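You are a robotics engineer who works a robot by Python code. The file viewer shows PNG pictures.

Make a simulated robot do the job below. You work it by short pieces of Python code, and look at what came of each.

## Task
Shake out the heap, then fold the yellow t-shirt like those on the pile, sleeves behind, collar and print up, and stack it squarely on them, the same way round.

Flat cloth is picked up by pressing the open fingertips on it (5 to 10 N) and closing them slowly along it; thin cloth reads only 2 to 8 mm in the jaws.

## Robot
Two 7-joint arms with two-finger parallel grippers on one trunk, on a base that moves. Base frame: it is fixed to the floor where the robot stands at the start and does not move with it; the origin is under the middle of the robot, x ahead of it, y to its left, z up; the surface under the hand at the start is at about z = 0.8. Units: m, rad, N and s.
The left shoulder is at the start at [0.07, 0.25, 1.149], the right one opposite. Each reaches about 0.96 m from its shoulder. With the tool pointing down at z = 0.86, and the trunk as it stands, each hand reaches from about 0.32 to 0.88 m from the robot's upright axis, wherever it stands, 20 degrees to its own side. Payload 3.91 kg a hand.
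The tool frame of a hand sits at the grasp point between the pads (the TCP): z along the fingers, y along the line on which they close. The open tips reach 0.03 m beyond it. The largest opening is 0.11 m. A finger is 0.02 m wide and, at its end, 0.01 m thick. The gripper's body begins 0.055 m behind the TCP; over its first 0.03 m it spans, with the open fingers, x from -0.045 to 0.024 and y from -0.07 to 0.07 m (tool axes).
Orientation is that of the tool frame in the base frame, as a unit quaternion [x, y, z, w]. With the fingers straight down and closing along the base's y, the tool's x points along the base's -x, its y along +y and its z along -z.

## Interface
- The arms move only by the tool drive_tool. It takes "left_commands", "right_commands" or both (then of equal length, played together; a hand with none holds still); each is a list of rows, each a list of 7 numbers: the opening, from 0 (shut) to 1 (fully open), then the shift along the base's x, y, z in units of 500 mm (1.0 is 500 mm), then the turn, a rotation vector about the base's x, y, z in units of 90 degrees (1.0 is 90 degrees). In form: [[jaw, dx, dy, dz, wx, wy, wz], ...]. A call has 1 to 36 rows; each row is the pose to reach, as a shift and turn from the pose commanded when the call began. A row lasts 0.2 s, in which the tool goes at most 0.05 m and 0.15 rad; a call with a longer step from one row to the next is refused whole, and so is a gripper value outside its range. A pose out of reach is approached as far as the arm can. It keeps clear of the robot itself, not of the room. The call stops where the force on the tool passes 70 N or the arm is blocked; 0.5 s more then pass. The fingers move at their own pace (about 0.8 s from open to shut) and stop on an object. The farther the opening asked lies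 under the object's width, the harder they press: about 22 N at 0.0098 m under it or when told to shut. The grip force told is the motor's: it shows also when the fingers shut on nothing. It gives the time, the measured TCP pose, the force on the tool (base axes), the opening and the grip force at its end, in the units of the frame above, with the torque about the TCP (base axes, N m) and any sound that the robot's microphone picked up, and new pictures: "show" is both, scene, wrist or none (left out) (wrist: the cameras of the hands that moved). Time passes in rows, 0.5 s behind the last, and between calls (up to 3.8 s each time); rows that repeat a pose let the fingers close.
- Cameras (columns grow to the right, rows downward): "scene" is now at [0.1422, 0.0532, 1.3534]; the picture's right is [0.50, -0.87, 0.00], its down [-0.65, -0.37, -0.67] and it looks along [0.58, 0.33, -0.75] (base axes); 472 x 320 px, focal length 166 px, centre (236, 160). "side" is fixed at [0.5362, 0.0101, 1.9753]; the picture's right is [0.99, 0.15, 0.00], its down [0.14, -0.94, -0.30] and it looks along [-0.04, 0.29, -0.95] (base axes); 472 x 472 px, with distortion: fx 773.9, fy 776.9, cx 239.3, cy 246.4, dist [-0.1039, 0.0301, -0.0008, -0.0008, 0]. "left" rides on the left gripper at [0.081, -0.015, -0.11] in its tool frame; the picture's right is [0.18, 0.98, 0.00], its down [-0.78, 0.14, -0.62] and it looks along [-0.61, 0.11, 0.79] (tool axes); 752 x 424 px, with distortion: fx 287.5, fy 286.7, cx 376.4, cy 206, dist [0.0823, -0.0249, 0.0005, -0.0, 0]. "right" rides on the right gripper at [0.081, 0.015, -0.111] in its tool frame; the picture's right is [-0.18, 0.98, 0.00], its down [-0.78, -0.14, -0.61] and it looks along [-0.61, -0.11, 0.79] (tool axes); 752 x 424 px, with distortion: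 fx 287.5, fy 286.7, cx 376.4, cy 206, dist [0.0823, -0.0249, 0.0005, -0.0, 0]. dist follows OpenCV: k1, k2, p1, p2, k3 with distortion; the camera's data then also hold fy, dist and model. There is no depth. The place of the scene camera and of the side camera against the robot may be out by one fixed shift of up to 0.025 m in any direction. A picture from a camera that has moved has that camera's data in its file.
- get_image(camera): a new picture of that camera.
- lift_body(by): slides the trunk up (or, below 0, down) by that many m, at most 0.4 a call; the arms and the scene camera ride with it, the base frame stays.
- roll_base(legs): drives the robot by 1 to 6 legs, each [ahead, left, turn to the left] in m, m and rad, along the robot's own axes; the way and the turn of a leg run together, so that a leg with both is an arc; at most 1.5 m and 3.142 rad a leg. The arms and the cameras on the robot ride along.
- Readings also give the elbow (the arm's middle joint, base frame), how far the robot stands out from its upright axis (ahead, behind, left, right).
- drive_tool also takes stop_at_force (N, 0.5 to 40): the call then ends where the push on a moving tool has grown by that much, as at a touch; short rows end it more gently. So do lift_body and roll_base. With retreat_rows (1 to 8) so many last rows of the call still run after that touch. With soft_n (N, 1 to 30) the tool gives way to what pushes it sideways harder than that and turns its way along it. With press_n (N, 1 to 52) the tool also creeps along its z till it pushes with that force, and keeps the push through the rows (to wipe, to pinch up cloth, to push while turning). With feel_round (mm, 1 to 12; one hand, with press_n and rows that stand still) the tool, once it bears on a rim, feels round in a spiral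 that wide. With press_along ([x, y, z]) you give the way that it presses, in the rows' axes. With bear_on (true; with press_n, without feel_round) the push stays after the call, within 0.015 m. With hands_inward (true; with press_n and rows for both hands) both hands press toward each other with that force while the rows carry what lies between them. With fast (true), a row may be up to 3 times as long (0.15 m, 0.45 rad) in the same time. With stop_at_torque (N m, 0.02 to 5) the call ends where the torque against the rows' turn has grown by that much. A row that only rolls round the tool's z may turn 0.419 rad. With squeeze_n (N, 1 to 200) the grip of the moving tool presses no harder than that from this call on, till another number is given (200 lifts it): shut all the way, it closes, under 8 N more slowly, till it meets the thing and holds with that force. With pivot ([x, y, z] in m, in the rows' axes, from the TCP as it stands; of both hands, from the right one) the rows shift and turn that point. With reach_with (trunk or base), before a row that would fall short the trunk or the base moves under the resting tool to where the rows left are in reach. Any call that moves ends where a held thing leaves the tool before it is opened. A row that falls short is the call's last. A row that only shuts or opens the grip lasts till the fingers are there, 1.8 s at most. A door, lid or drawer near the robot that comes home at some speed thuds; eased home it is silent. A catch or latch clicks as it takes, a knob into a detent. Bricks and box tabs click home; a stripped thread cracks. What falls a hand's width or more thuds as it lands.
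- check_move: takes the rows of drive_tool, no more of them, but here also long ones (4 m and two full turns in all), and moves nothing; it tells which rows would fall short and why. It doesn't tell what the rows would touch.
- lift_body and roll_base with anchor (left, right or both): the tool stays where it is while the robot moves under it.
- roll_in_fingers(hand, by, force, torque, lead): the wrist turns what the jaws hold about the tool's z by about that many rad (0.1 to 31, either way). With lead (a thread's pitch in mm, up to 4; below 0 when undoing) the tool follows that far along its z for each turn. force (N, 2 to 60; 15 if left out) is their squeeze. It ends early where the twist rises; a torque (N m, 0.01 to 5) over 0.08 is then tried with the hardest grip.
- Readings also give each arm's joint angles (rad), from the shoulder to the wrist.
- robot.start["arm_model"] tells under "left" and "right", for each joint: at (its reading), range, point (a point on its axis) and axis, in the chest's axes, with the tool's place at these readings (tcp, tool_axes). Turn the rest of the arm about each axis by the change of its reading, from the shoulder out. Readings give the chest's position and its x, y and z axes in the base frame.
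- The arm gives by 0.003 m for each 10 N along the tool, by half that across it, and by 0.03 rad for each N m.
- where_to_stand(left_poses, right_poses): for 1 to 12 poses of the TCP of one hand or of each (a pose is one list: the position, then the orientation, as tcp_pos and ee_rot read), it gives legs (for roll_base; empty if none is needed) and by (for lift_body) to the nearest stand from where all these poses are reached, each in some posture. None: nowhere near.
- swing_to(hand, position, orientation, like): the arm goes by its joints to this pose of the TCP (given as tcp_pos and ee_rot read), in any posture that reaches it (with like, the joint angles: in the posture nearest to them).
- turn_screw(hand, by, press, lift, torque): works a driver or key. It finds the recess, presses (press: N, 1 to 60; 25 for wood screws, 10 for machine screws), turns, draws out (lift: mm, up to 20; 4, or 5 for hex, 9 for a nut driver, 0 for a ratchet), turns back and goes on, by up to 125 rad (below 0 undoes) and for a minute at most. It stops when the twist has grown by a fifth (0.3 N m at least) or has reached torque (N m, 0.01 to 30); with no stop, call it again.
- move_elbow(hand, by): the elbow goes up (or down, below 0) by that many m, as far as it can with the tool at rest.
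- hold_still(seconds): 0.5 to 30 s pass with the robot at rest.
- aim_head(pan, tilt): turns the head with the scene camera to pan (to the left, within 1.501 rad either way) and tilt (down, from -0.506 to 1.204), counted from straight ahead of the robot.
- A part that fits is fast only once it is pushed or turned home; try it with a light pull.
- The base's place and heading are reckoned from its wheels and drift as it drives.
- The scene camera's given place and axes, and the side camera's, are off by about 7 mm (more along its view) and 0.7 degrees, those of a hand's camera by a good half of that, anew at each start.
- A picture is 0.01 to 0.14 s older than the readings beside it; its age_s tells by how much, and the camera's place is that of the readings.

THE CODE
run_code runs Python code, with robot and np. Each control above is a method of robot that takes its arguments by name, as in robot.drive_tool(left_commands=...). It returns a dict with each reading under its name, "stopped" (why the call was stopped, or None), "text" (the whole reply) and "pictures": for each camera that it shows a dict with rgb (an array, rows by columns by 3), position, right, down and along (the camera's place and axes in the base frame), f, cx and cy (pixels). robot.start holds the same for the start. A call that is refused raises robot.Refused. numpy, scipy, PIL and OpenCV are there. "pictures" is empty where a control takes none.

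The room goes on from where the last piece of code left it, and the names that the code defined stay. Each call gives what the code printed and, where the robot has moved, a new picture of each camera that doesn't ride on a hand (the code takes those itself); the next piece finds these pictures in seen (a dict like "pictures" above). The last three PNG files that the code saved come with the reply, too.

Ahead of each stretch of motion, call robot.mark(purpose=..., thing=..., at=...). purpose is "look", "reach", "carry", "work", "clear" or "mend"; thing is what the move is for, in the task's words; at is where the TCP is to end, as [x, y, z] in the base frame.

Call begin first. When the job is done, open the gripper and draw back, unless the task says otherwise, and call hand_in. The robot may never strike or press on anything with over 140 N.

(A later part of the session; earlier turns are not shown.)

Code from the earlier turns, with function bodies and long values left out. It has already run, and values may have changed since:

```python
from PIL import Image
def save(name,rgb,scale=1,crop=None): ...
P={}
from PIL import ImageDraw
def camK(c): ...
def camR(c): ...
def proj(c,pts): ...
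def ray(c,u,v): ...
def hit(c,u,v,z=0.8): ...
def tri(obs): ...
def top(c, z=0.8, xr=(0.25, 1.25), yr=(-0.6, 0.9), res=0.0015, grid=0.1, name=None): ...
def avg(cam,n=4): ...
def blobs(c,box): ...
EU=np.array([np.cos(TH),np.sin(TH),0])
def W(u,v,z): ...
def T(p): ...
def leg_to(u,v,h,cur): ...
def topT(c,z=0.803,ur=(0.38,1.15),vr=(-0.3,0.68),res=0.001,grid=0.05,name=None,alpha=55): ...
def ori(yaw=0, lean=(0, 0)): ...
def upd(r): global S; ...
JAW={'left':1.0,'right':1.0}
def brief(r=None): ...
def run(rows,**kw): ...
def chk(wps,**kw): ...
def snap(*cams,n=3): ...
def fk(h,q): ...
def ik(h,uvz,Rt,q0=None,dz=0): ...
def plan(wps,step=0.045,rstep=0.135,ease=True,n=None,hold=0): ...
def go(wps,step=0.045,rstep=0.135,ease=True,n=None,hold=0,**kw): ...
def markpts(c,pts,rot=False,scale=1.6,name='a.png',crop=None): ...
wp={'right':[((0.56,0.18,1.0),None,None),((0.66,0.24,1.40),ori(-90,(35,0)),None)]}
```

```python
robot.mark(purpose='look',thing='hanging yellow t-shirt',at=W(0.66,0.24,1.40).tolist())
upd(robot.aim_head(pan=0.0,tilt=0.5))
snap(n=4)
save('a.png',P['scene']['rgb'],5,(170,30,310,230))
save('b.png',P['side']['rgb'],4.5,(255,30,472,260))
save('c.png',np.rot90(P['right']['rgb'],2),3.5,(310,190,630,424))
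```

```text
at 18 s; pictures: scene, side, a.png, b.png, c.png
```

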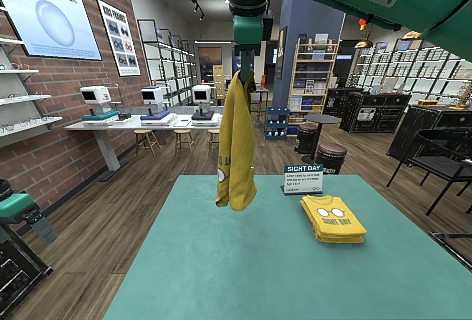

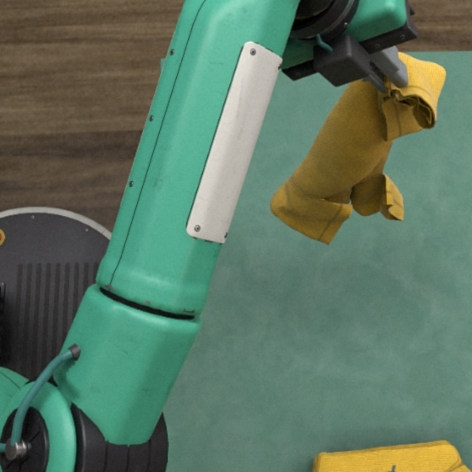

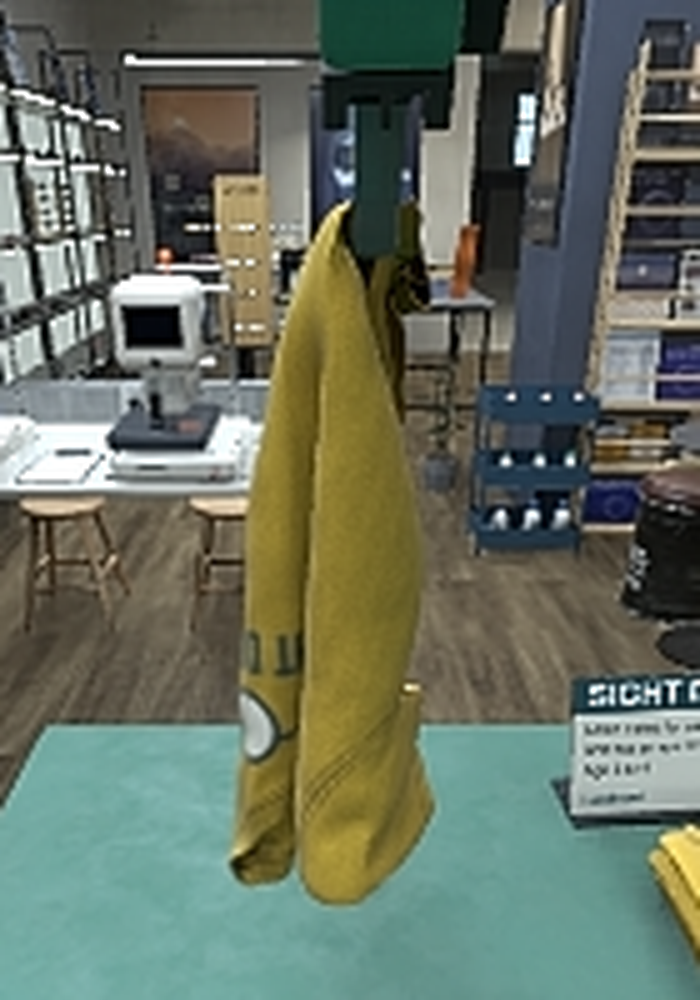

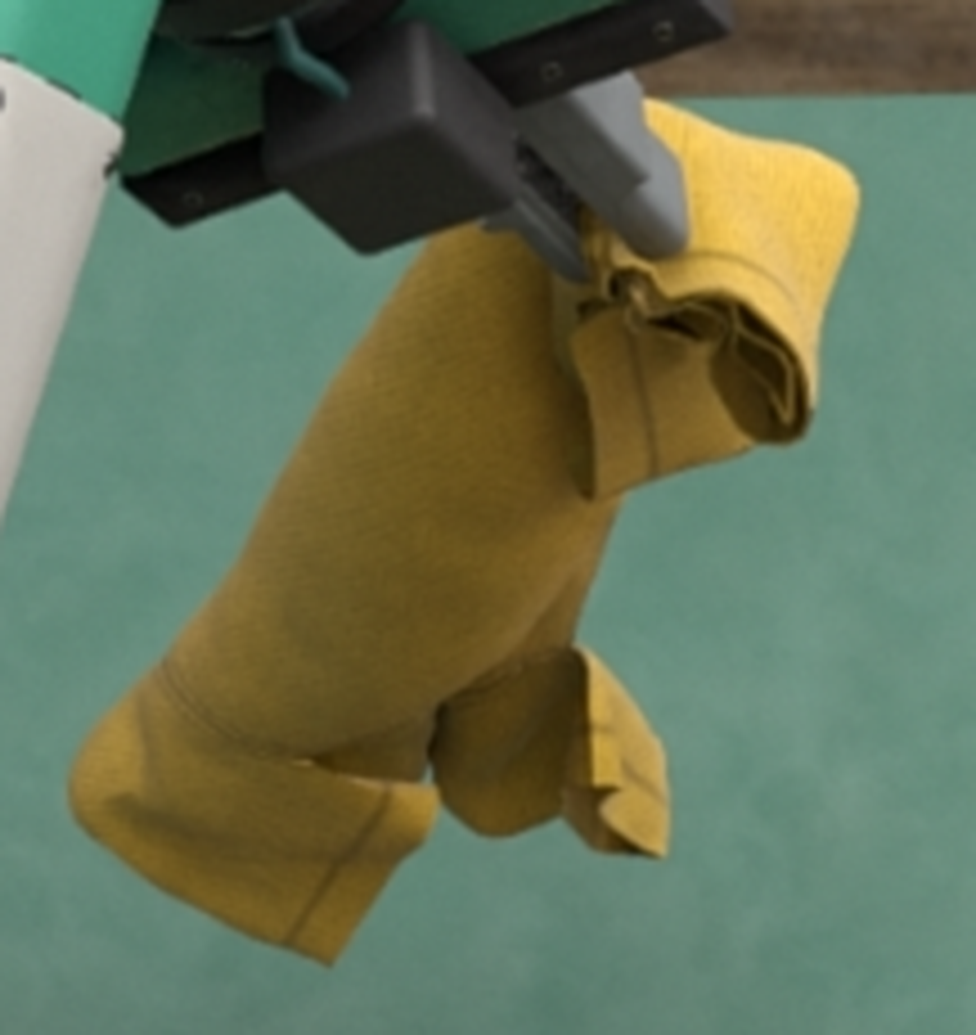

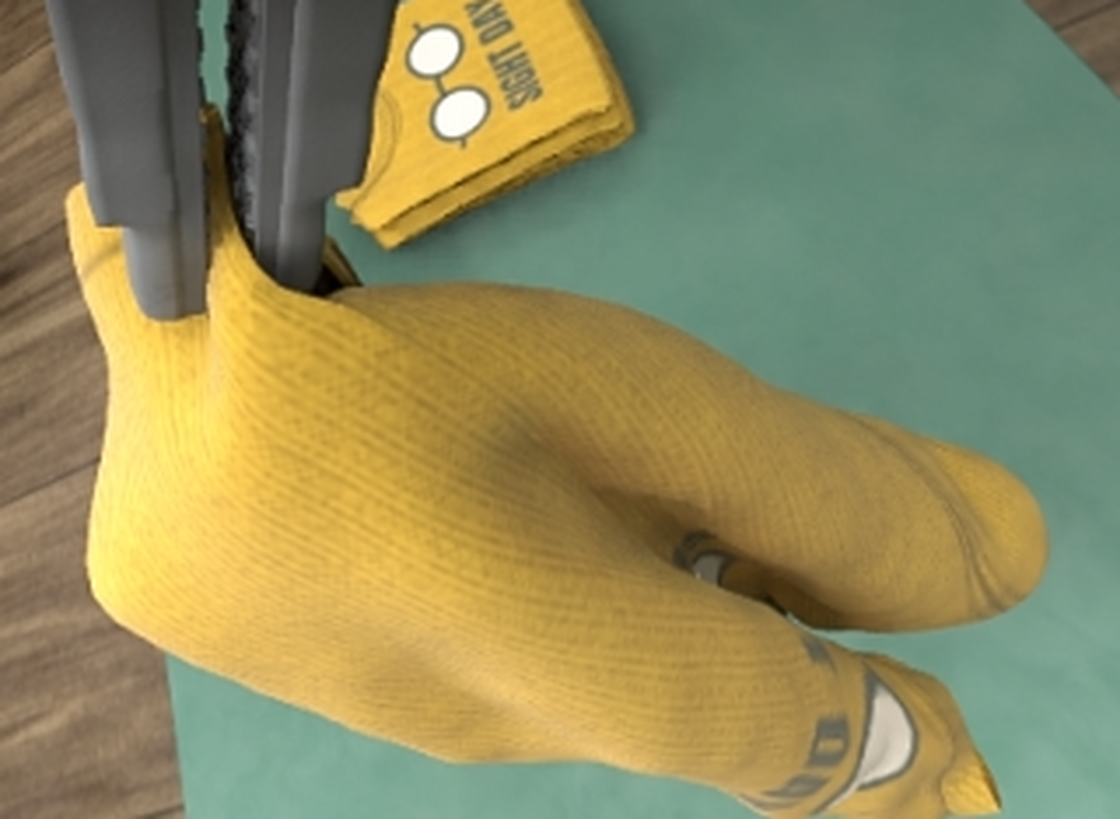

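```python
sc=lambda x,y:(P['scene'],170+x/5-.5,30+y/5-.5)
sd=lambda x,y:(P['side'],255+x/4.5-.5,30+y/4.5-.5)
rc=lambda x,y:(P['right'],752-(310+x/3.5)-.5,424-(190+y/3.5)-.5)
for n,o in dict(sl1=[sc(412,688),sd(437,790)],sl2=[sc(432,810),sd(330,965)],lobe=[sc(320,880),sd(75,790),rc(1040,520)],far=[sc(235,865),rc(998,808)],lens=[sc(255,725),rc(885,730)],hemc=[sc(400,425),sd(592,497)],tip=[sc(378,255),sd(575,272)]).items():
    p,e=tri(o);print(n,T(p).round(3),np.round(e,3))
wp={'right':[((0.56,0.29,1.33),ori(-150,(20,0)),None),((0.53,0.30,1.24),ori(-180,(10,0)),None),((0.62,0.30,1.08),None,None),((0.78,0.30,0.93),ori(-180,(25,0)),None),((0.88,0.30,0.86),ori(-180,(35,0)),None)]}
chk(wp)
```

```text
sl1 [0.671 0.219 1.127] [0.002 0.002]
sl2 [0.652 0.202 1.045] [0.001 0.001]
lobe [0.584 0.265 1.045] [0.01  0.01  0.001]
far [0.639 0.331 1.01 ] [0.001 0.001]
lens [0.649 0.312 1.113] [0.002 0.002]
hemc [0.685 0.231 1.283] [0. 0.]
tip [0.668 0.244 1.366] [0.002 0.002]
26 rows: every row is in reach
at 18 s; pictures: scene, side
```

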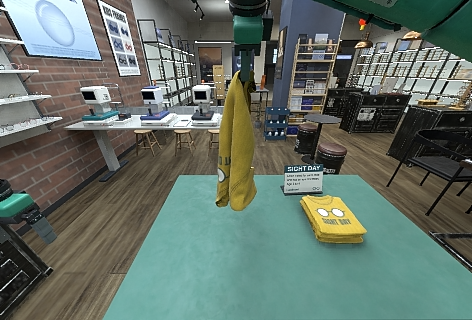

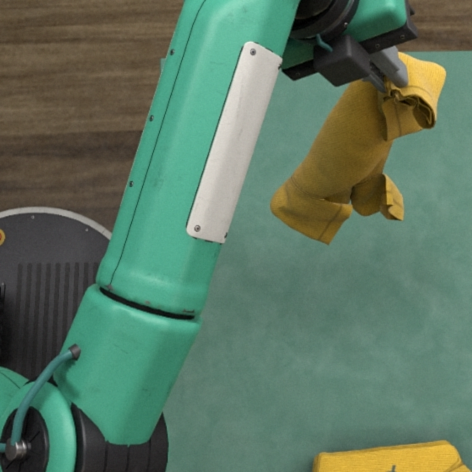

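```python
wp={'right':[((0.50,0.30,1.26),ori(-225,(10,0)),None)]}
chk(wp)
robot.mark(purpose='work',thing='draw the yellow t-shirt out on the table',at=W(0.88,0.30,0.86).tolist())
go(wp,hold=2)
snap('scene','side','right')
save('a.png',P['scene']['rgb'],4,(130,50,340,300))
save('b.png',np.rot90(P['right']['rgb'],2),1.4)
```

```text
19 rows: every row is in reach
t 22.6 stopped None chest z 1.1486
  left [0.4966 0.7786 1.0464] F [-0.1  0.2 -0.1] gap 0.11 gf 0.0 elbow [0.16 0.92 1.16] q [2.433, 1.541, -2.203, 1.983, 1.688, -1.77, 0.44]
  right [0.4995 0.2994 1.2597] F [ 0.3 -0.2 -1. ] gap 0.0048 gf 21.8 elbow [ 0.38 -0.06  1.44] q [2.433, 0.25, -1.723, 1.73, -0.909, 1.517, 2.19]
  > right joints allow a turn about the tool's z of: [1.222, -5.411]
at 24 s; pictures: scene, side, a.png, b.png
```

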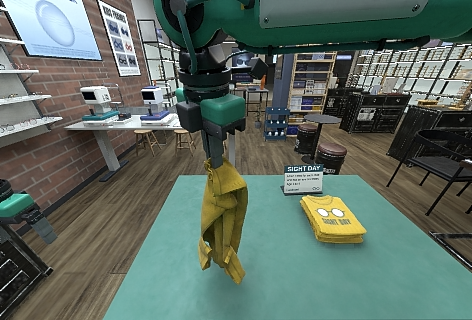

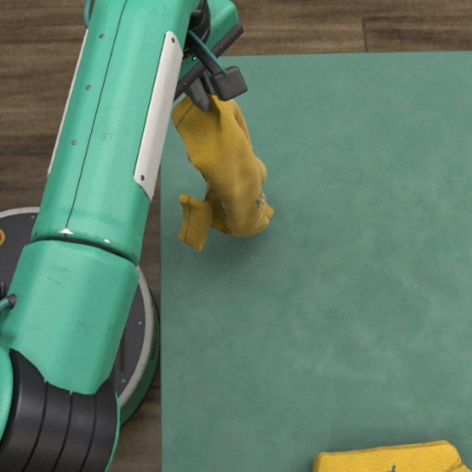

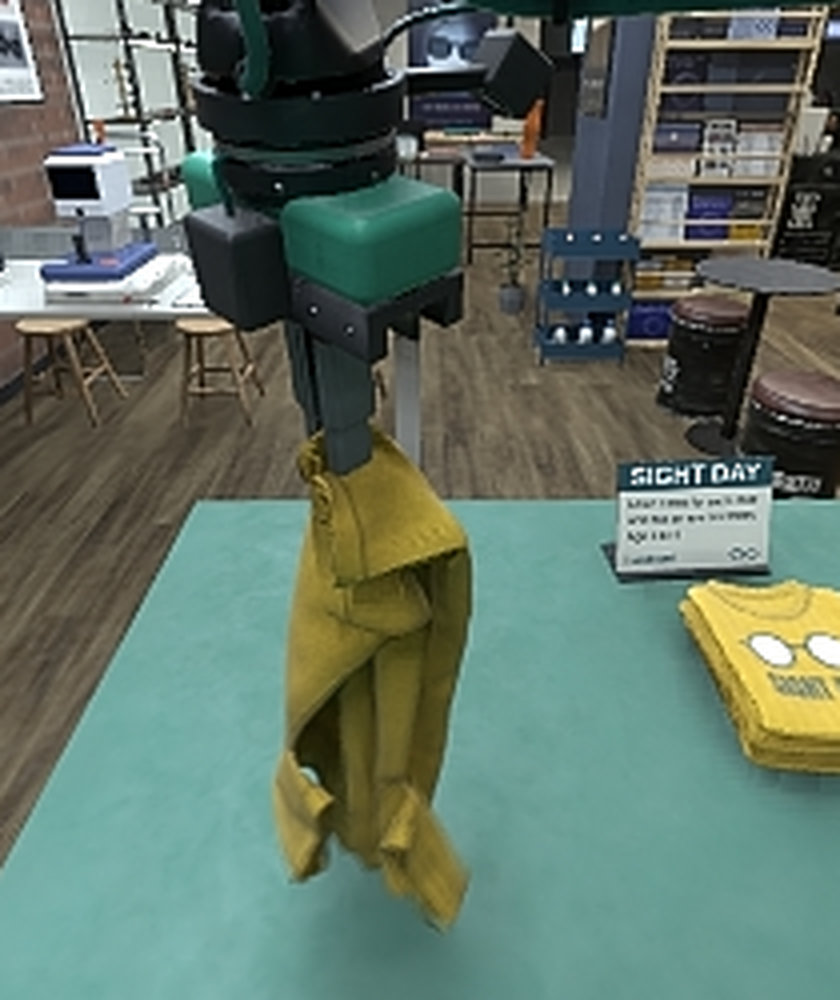

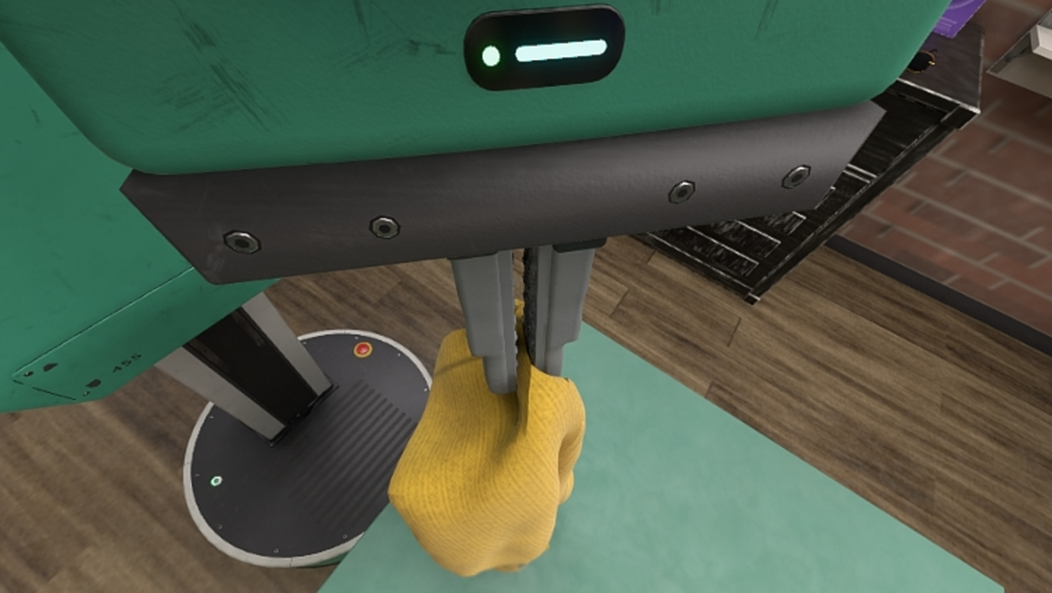

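```python
wp={'right':[((0.53,0.31,1.17),None,None),((0.64,0.31,1.03),ori(-215,(15,0)),None),((0.79,0.31,0.915),ori(-205,(25,0)),None),((0.90,0.31,0.855),ori(-200,(35,0)),None)]}
chk(wp,step=0.04)
go(wp,step=0.04)
robot.mark(purpose='clear',thing='hem of the yellow t-shirt',at=W(0.55,-0.02,1.05).tolist())
go({'right':[(None,None,0.5)]},n=2,ease=False)
wp={'right':[((0.87,0.30,0.94),ori(-190,(30,0)),None),((0.72,0.15,1.05),ori(-140,(15,0)),None),((0.55,-0.02,1.05),ori(-90),None)]}
go(wp)
upd(robot.aim_head(pan=0.0,tilt=0.85))
snap()
topT(P['side'],ur=(0.40,1.0),vr=(0.0,0.62),res=0.0006,name='a.png')
save('b.png',P['scene']['rgb'],6,(150,110,310,240))
```

```text
16 rows: every row is in reach
t 27.8 stopped None chest z 1.1485
  left [0.4966 0.7785 1.0464] F [-0.2  0.4 -0.1] gap 0.11 gf 0.0 elbow [0.16 0.92 1.16] q [2.435, 1.543, -2.201, 1.984, 1.686, -1.773, 0.442]
  right [0.9013 0.3101 0.8557] F [-0.5  0.3  0.5] gap 0.0048 gf 21.7 elbow [0.52 0.08 1.14] q [1.583, -0.129, -2.173, 0.724, -1.656, 0.799, 1.426]
  > right joints allow a turn about the tool's z of: [1.571, -4.363]
t 28.9 stopped None chest z 1.1485
  left [0.4965 0.7786 1.0465] F [-0.3  0.3  0. ] gap 0.11 gf 0.1 elbow [0.16 0.92 1.16] q [2.435, 1.543, -2.201, 1.986, 1.686, -1.773, 0.442]
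  right [0.9009 0.3109 0.856 ] F [0.2 0.8 1.1] gap 0.0545 gf 0.1 elbow [0.52 0.08 1.14] q [1.581, -0.131, -2.173, 0.719, -1.655, 0.803, 1.422]
  > right joints allow a turn about the tool's z of: [1.571, -4.363]
t 32.8 stopped None chest z 1.1491
  left [0.4967 0.7781 1.0466] F [ 0.   0.1 -0.3] gap 0.11 gf 0.1 elbow [0.16 0.92 1.16] q [2.433, 1.543, -2.204, 1.981, 1.686, -1.768, 0.438]
  right [ 0.5493 -0.0209  1.0495] F [ 0.3 -0.3 -0.6] gap 0.0547 gf 0.0 elbow [ 0.32 -0.31  1.26] q [2.14, 1.019, -2.004, 2.059, -1.279, 1.492, -0.614]
  > right joints allow a turn about the tool's z of: [3.665, -2.443]
at 34 s; pictures: scene, side, a.png, b.png
```

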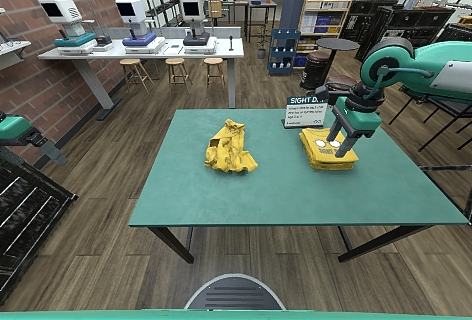

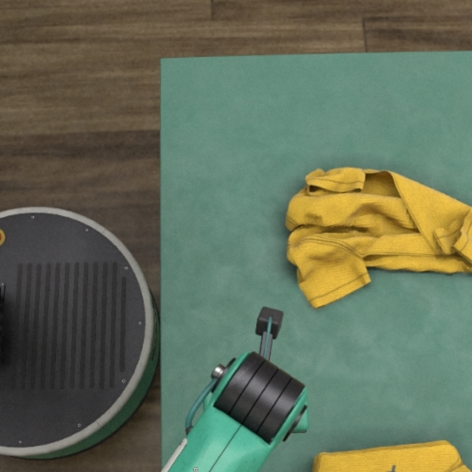

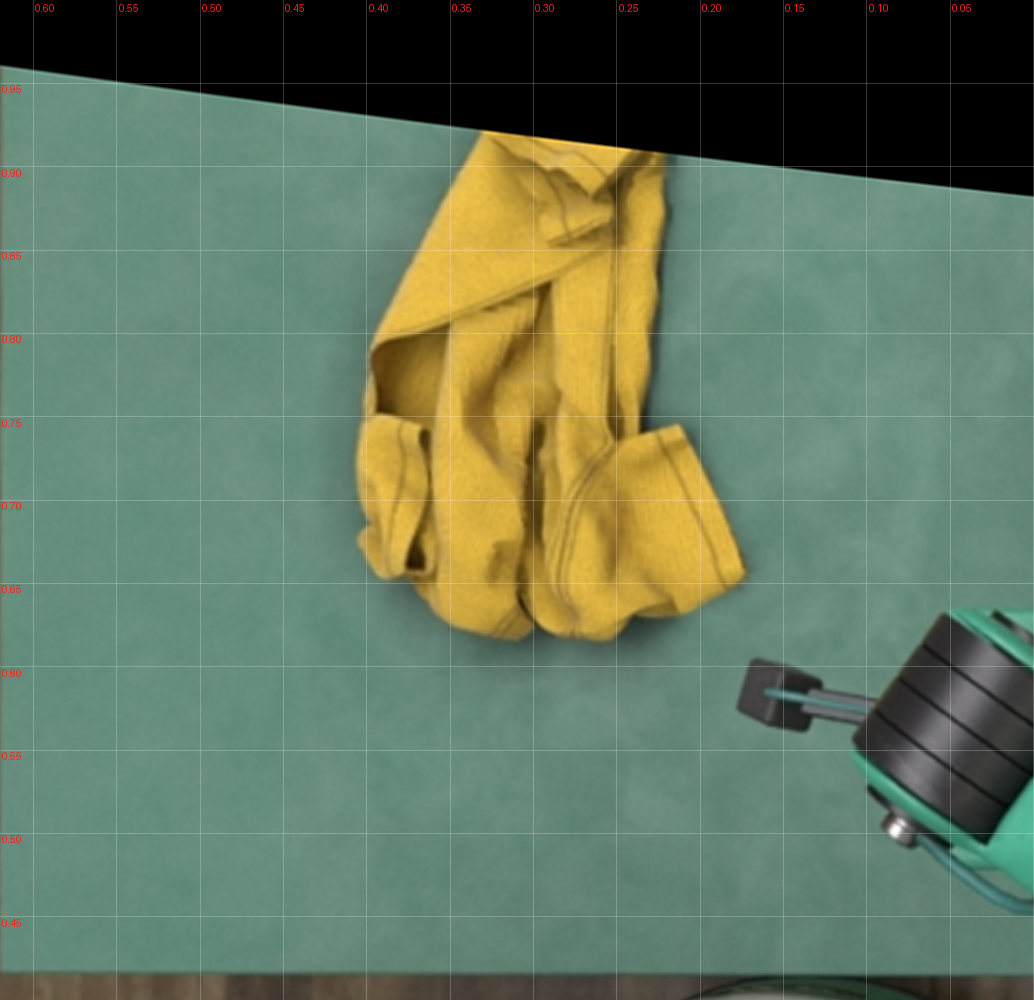

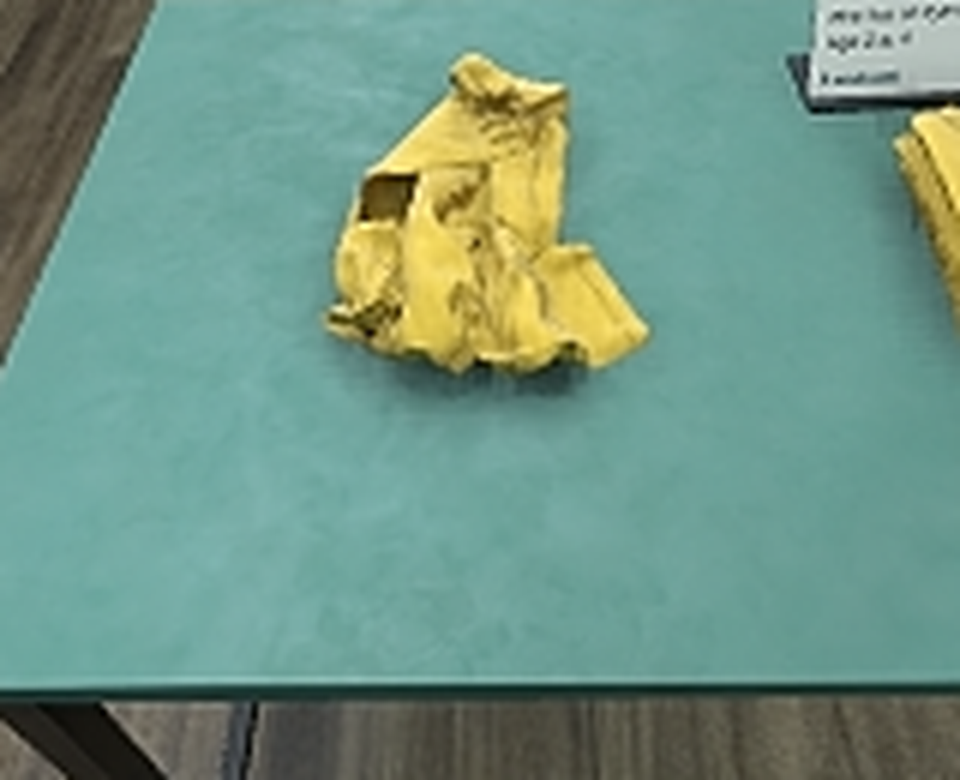

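```python
wp={'left':[((0.58,0.60,1.03),ori(-45),0.7),((0.655,0.40,0.96),ori(-90),0.5)],'right':[((0.60,0.09,1.02),None,0.5),((0.645,0.175,0.95),ori(-90),0.5)]}
chk(wp)
robot.mark(purpose='reach',thing='both sleeves of the yellow t-shirt',at=W(0.655,0.38,0.84).tolist())
Pl=dict(P)
go(wp)
snap()
save('a.png',np.rot90(P['left']['rgb'],2),3,(170,170,620,424))
save('b.png',np.rot90(P['right']['rgb'],2),3,(170,170,620,424))
topT(Pl['side'],z=0.815,ur=(0.58,0.80),vr=(0.14,0.44),res=0.0003,grid=0.02,name='c.png')
```

```text
13 rows: every row is in reach
t 37.1 stopped None chest z 1.1481
  left [0.6542 0.3992 0.9605] F [0.2 0.1 0.1] gap 0.0562 gf 0.0 elbow [0.47 0.71 1.25] q [1.895, 0.541, -1.997, 1.719, 1.813, -1.285, -0.476]
  right [0.6448 0.1744 0.9498] F [ 0.2 -0.4 -0.2] gap 0.0547 gf 0.0 elbow [ 0.48 -0.14  1.25] q [1.874, 0.452, -1.99, 1.71, -1.333, 1.258, -0.414]
  > left joints allow a turn about the tool's z of: [2.443, -3.665]
  > right joints allow a turn about the tool's z of: [3.665, -2.618]
at 37 s; pictures: scene, side, a.png, b.png, c.png
```

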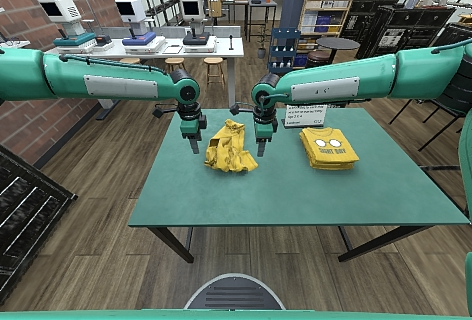

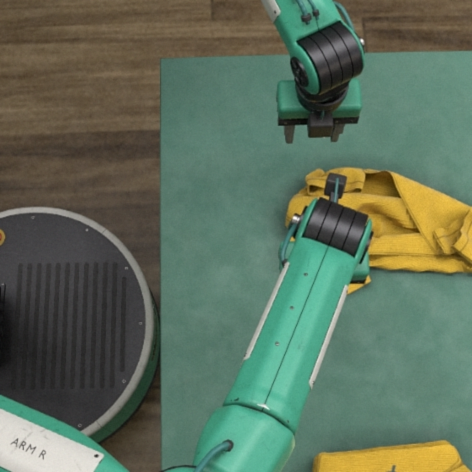

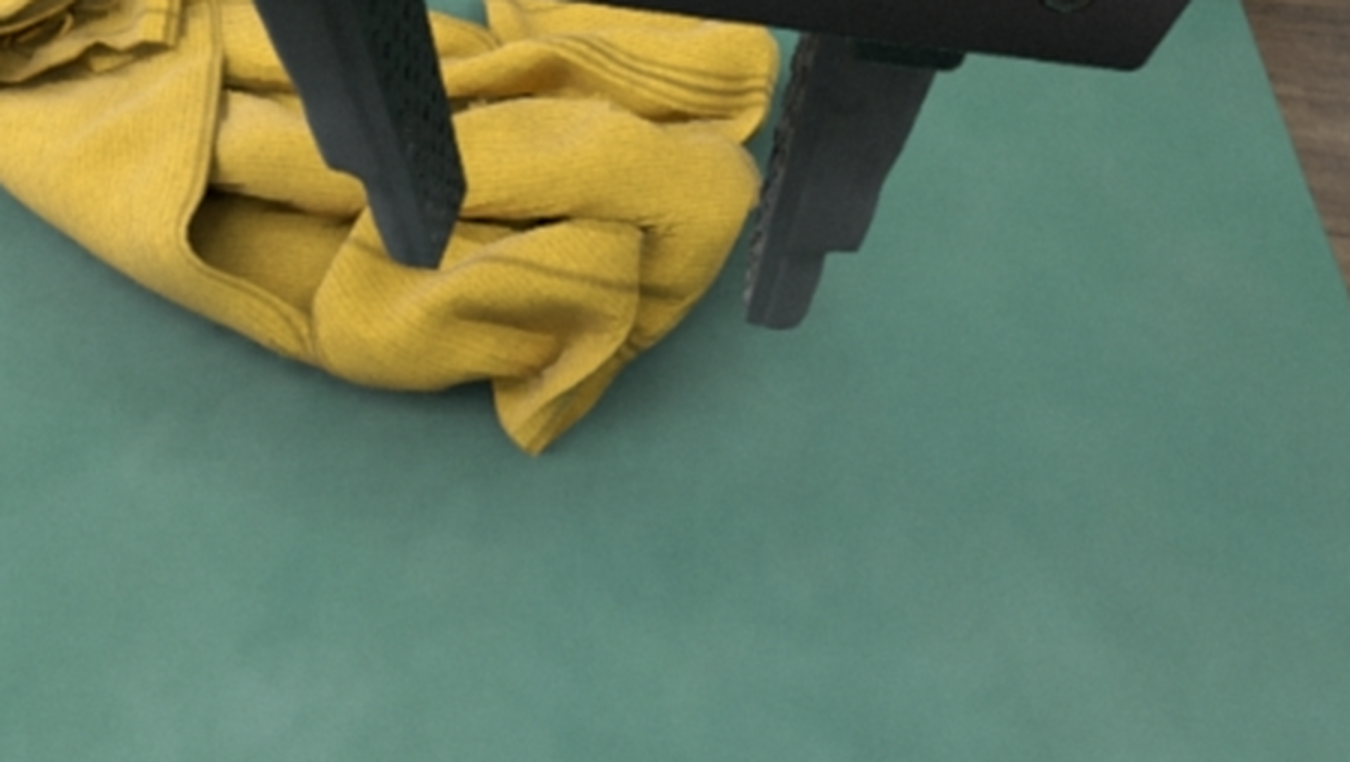

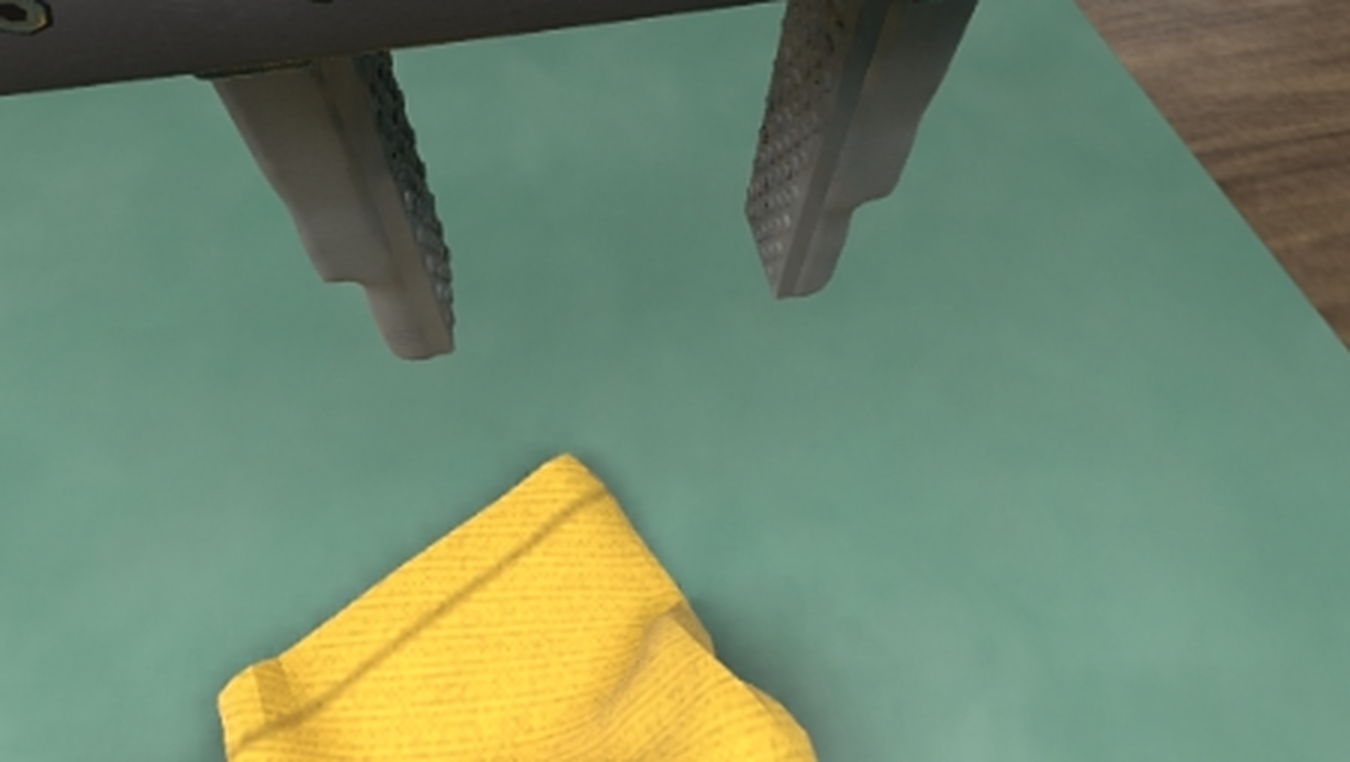

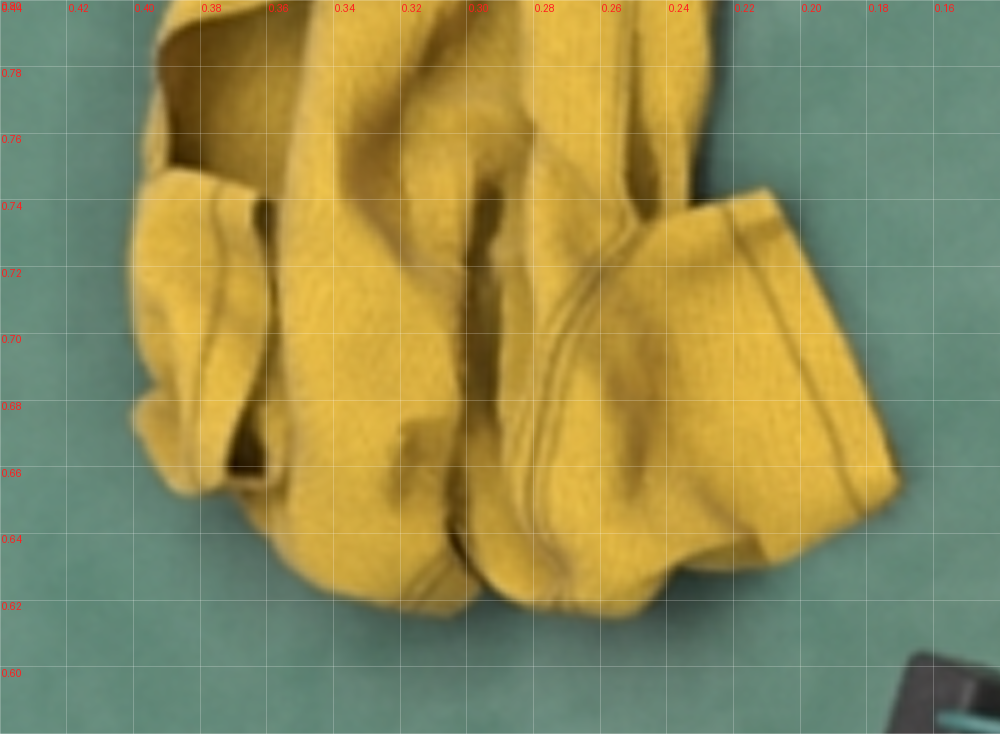

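```python
def sdT(x,y): # from c.png
    uv=proj(Pl['side'],W(0.80-y*0.0003,0.44-x*0.0003,0.815))[0];return (Pl['side'],uv[0],uv[1])
hc=lambda h,x,y:(P[h],752-(170+x/3)-.5,424-(170+y/3)-.5)
for n,o in dict(Ltip=[sdT(132,415),hc('left',535,455)],Lhem=[sdT(272,485),hc('left',640,228)],Lst=[sdT(192,492),hc('left',637,290)],Lund=[sdT(170,168),hc('left',315,310)],Rtip=[sdT(902,485),hc('right',566,454)],Rmid=[sdT(765,560),hc('right',680,603)],Rund=[sdT(770,190),hc('right',222,695)],Rsh=[sdT(560,610),hc('left',765,100)]).items():
    p,e=tri(o);print(n,T(p).round(3),np.round(e,3))
topT(P['left'],z=0.815,ur=(0.58,0.80),vr=(0.24,0.46),res=0.0003,grid=0.02,name='a.png')
topT(P['right'],z=0.81,ur=(0.58,0.80),vr=(0.10,0.32),res=0.0003,grid=0.02,name='b.png')
```

```text
Ltip [0.677 0.402 0.811] [0.001 0.001]
Lhem [0.654 0.344 0.852] [0.003 0.003]
Lst [0.651 0.366 0.854] [0.003 0.003]
Lund [0.747 0.38  0.837] [0.001 0.001]
Rtip [0.657 0.171 0.807] [0.002 0.002]
Rmid [0.634 0.213 0.804] [0.001 0.001]
Rund [0.746 0.211 0.811] [0.002 0.002]
Rsh [0.62  0.267 0.829] [0.004 0.004]
at 37 s; pictures: a.png, b.png
```

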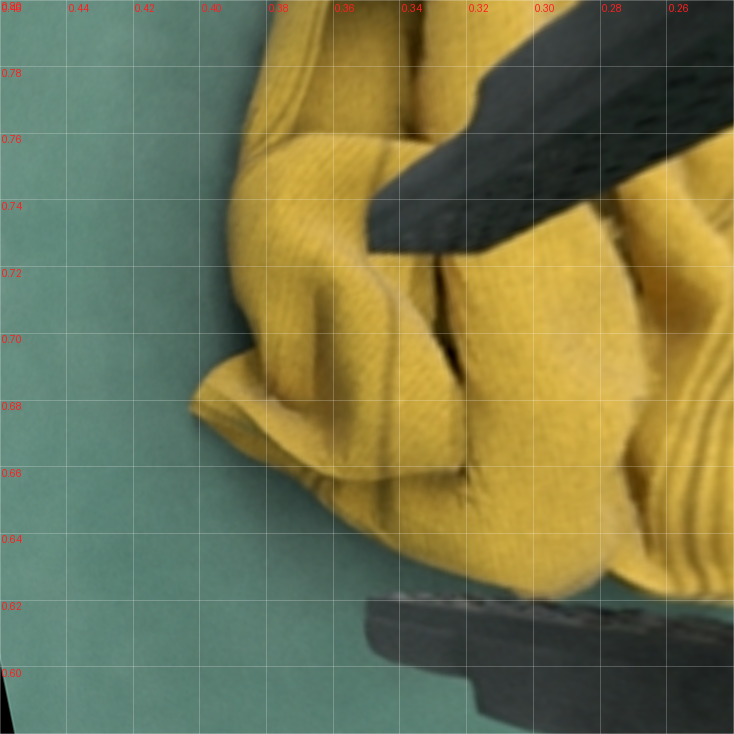

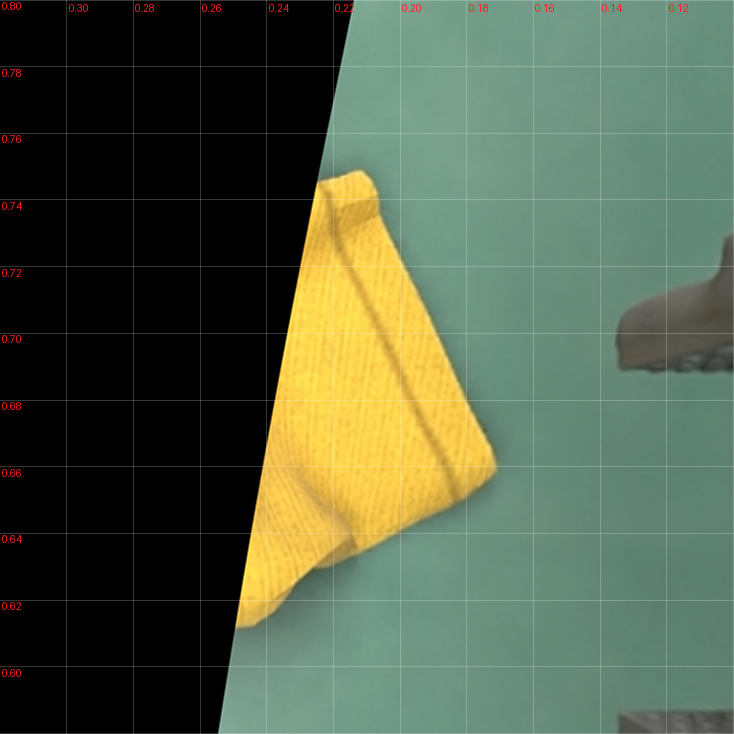

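```python
wp={'left':[((0.672,0.392,0.88),ori(-100),0.37),((0.673,0.391,0.838),None,None)],'right':[((0.653,0.214,0.88),ori(-66),0.34),((0.654,0.215,0.838),None,None)]}
chk(wp)
go(wp,step=0.035)
def pinch(hands,f=6,pre=4,n=6,post=2):
    rows={h+'_commands':[[JAW[h],0,0,0,0,0,0]]*pre+[[JAW[h]*(1-(i+1)/n),0,0,0,0,0,0] for i in range(n)]+[[0,0,0,0,0,0,0]]*post for h in hands}
    return run(rows,press_n=f)
pinch(['left','right'])
snap('left','right')
def both(name='a.png',box=(250,150,540,380),k=2.2):
    ims=[Image.fromarray(np.rot90(P[h]['rgb'],2)).crop(box) for h in('left','right')]
    im=Image.new('RGB',(ims[0].width*2,ims[0].height));im.paste(ims[0],(0,0));im.paste(ims[1],(ims[0].width,0))
    im.resize((int(im.width*k),int(im.height*k)),Image.LANCZOS).save(name)
both()
```

```text
6 rows: every row is in reach
t 38.8 stopped None chest z 1.1481
  left [0.6734 0.3913 0.8383] F [ 0.3 -0.3  1.7] gap 0.0405 gf 0.2 elbow [0.49 0.68 1.19] q [1.703, 0.464, -2.068, 1.602, 1.677, -1.127, -0.661]
  right [0.6537 0.2148 0.8383] F [0.1 0.4 0.5] gap 0.0377 gf 0.1 elbow [ 0.51 -0.09  1.18] q [1.688, 0.318, -2.042, 1.583, -1.464, 1.138, -0.773]
  > left joints allow a turn about the tool's z of: [2.269, -3.84]
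  > right joints allow a turn about the tool's z of: [4.014, -2.094]
t 42.0 stopped None chest z 1.148
  left [0.6733 0.3915 0.8369] F [ 0.6 -0.1  6. ] gap 0.0038 gf 22.1 elbow [0.49 0.68 1.18] q [1.695, 0.466, -2.065, 1.597, 1.677, -1.126, -0.667]
  right [0.6546 0.215  0.8345] F [1.5 0.5 5.6] gap 0.0035 gf 21.7 elbow [ 0.51 -0.09  1.18] q [1.679, 0.318, -2.04, 1.576, -1.468, 1.131, -0.777]
  > left joints allow a turn about the tool's z of: [2.269, -3.84]
  > right joints allow a turn about the tool's z of: [4.014, -2.094]
at 42 s; pictures: scene, side, a.png
```

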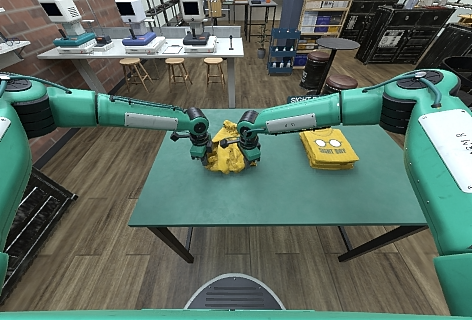

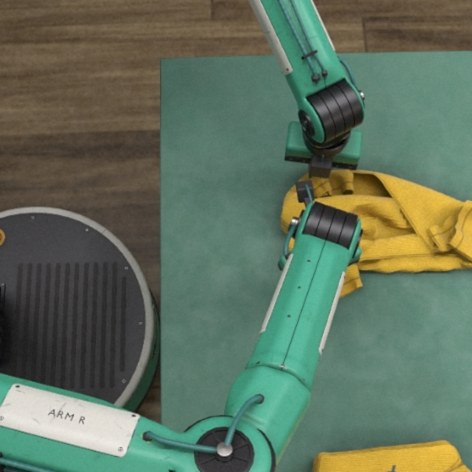

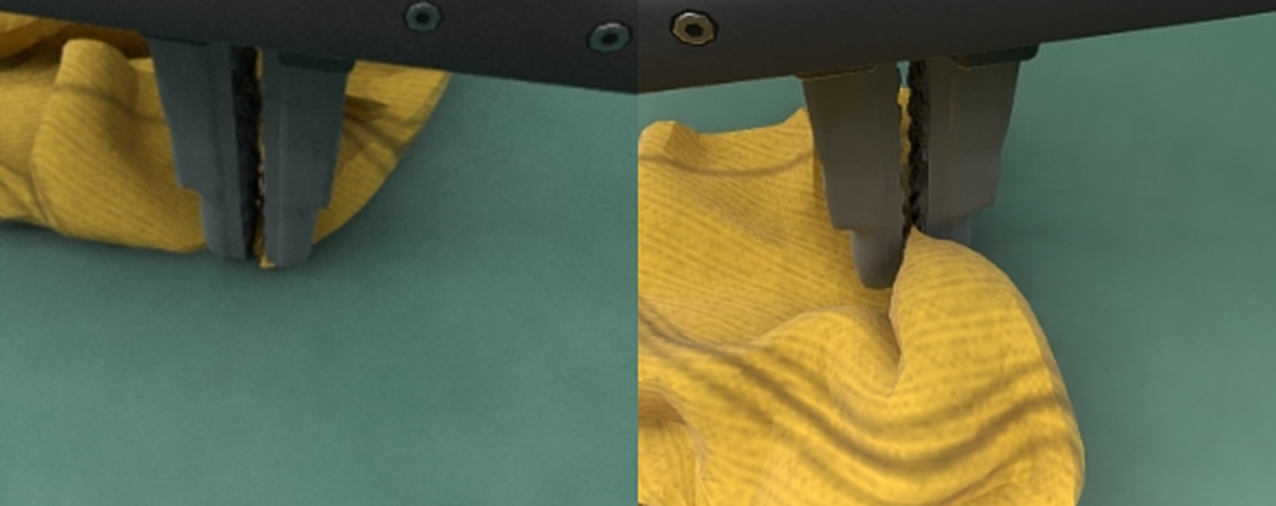

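```python
wp={'left':[((0.68,0.41,0.95),None,None),((0.66,0.45,1.28),ori(-90,(20,0)),None)],'right':[((0.67,0.19,0.95),None,None),((0.66,0.15,1.28),ori(-90,(20,0)),None)]}
chk(wp)
robot.mark(purpose='work',thing='shake out the yellow t-shirt',at=W(0.66,0.45,1.28).tolist())
go(wp,hold=2)
snap()
save('a.png',P['scene']['rgb'],5,(140,0,330,190))
both('b.png',(150,150,640,424),1.4)
```

```text
12 rows: every row is in reach
t 45.6 stopped None chest z 1.1486
  left [0.6588 0.4502 1.279 ] F [-0.3  0.2 -0.3] gap 0.0037 gf 21.6 elbow [0.37 0.74 1.38] q [2.342, 0.635, -1.824, 1.621, 1.906, -1.569, -0.623]
  right [0.6599 0.1504 1.2765] F [-0.2  0.1 -0.5] gap 0.0034 gf 22.0 elbow [ 0.4  -0.16  1.39] q [2.318, 0.494, -1.798, 1.574, -1.225, 1.546, -0.539]
  > left joints allow a turn about the tool's z of: [2.443, -3.84]
  > right joints allow a turn about the tool's z of: [3.84, -2.443]
at 47 s; pictures: scene, side, a.png, b.png
```

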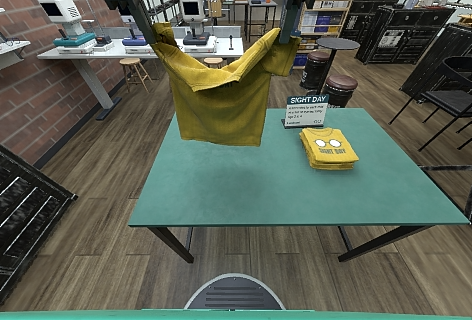

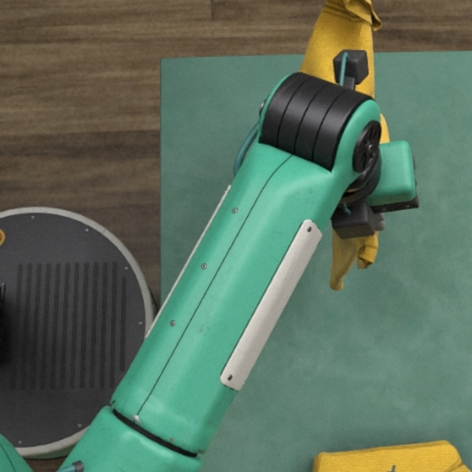

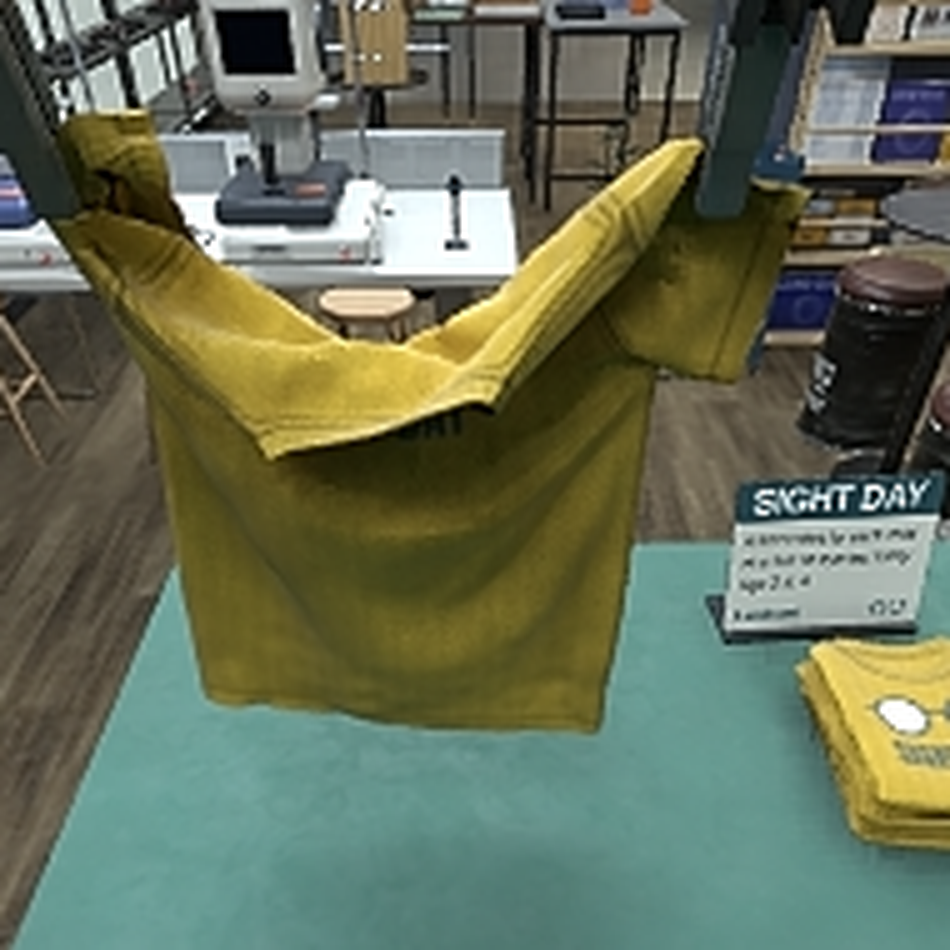

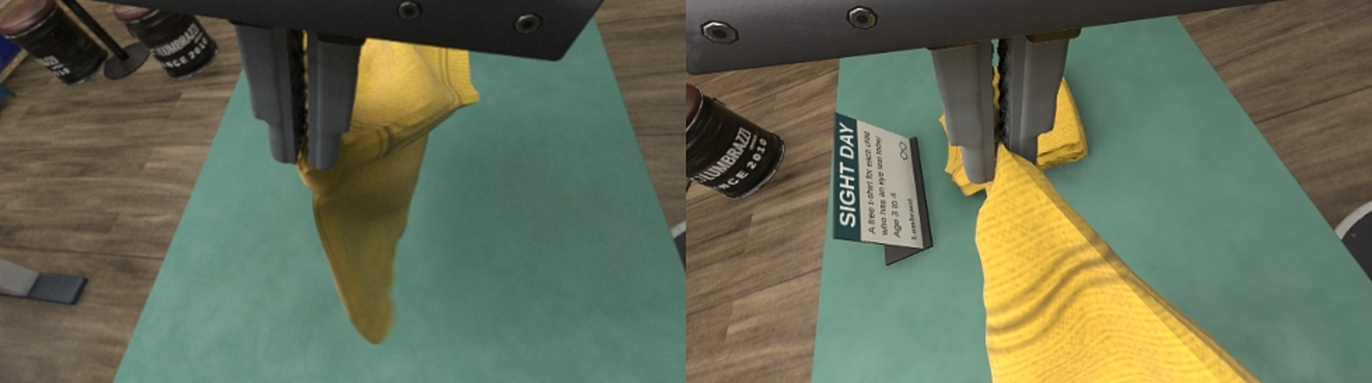

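```python
def hitu(c,u,v,U):
    r=ray(c,u,v);return T(c['position']+r*(U-c['position']@EU)/(r@EU))
for n,(x,y,U) in dict(lg=(70,220,.67),ln=(270,455,.62),rn=(495,405,.62),rg=(715,205,.67),hl=(205,697,.67),hr=(598,732,.67),sag=(390,345,.665),pitR=(650,365,.67)).items(): print(n,hitu(P['scene'],140+x/5-.5,y/5-.5,U).round(3))
go({'left':[((0.66,0.475,1.28),None,None)],'right':[((0.66,0.125,1.28),None,None)]},n=6,ease=False,hold=2,stop_at_force=2.5)
snap()
save('a.png',P['scene']['rgb'],5,(130,0,330,190))
both('b.png',(150,150,640,424),1.4)
```

```text
lg [0.67  0.456 1.24 ]
ln [0.62  0.372 1.153]
rn [0.62  0.259 1.178]
rg [0.67  0.159 1.246]
hl [0.67  0.467 0.948]
hr [0.67  0.177 0.911]
sag [0.665 0.312 1.188]
pitR [0.67  0.178 1.177]
t 49.7 stopped None chest z 1.1486
  left [0.6605 0.475  1.2794] F [-0.2 -0.2 -0.4] gap 0.0037 gf 21.9 elbow [0.37 0.75 1.37] q [2.339, 0.682, -1.82, 1.625, 1.892, -1.585, -0.661]
  right [0.6598 0.1251 1.28  ] F [ 0.   0.1 -0.4] gap 0.0034 gf 21.9 elbow [ 0.39 -0.18  1.39] q [2.321, 0.545, -1.796, 1.588, -1.232, 1.562, -0.572]
  > left joints allow a turn about the tool's z of: [2.269, -3.84]
  > right joints allow a turn about the tool's z of: [3.84, -2.443]
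at 50 s; pictures: scene, side, a.png, b.png
```

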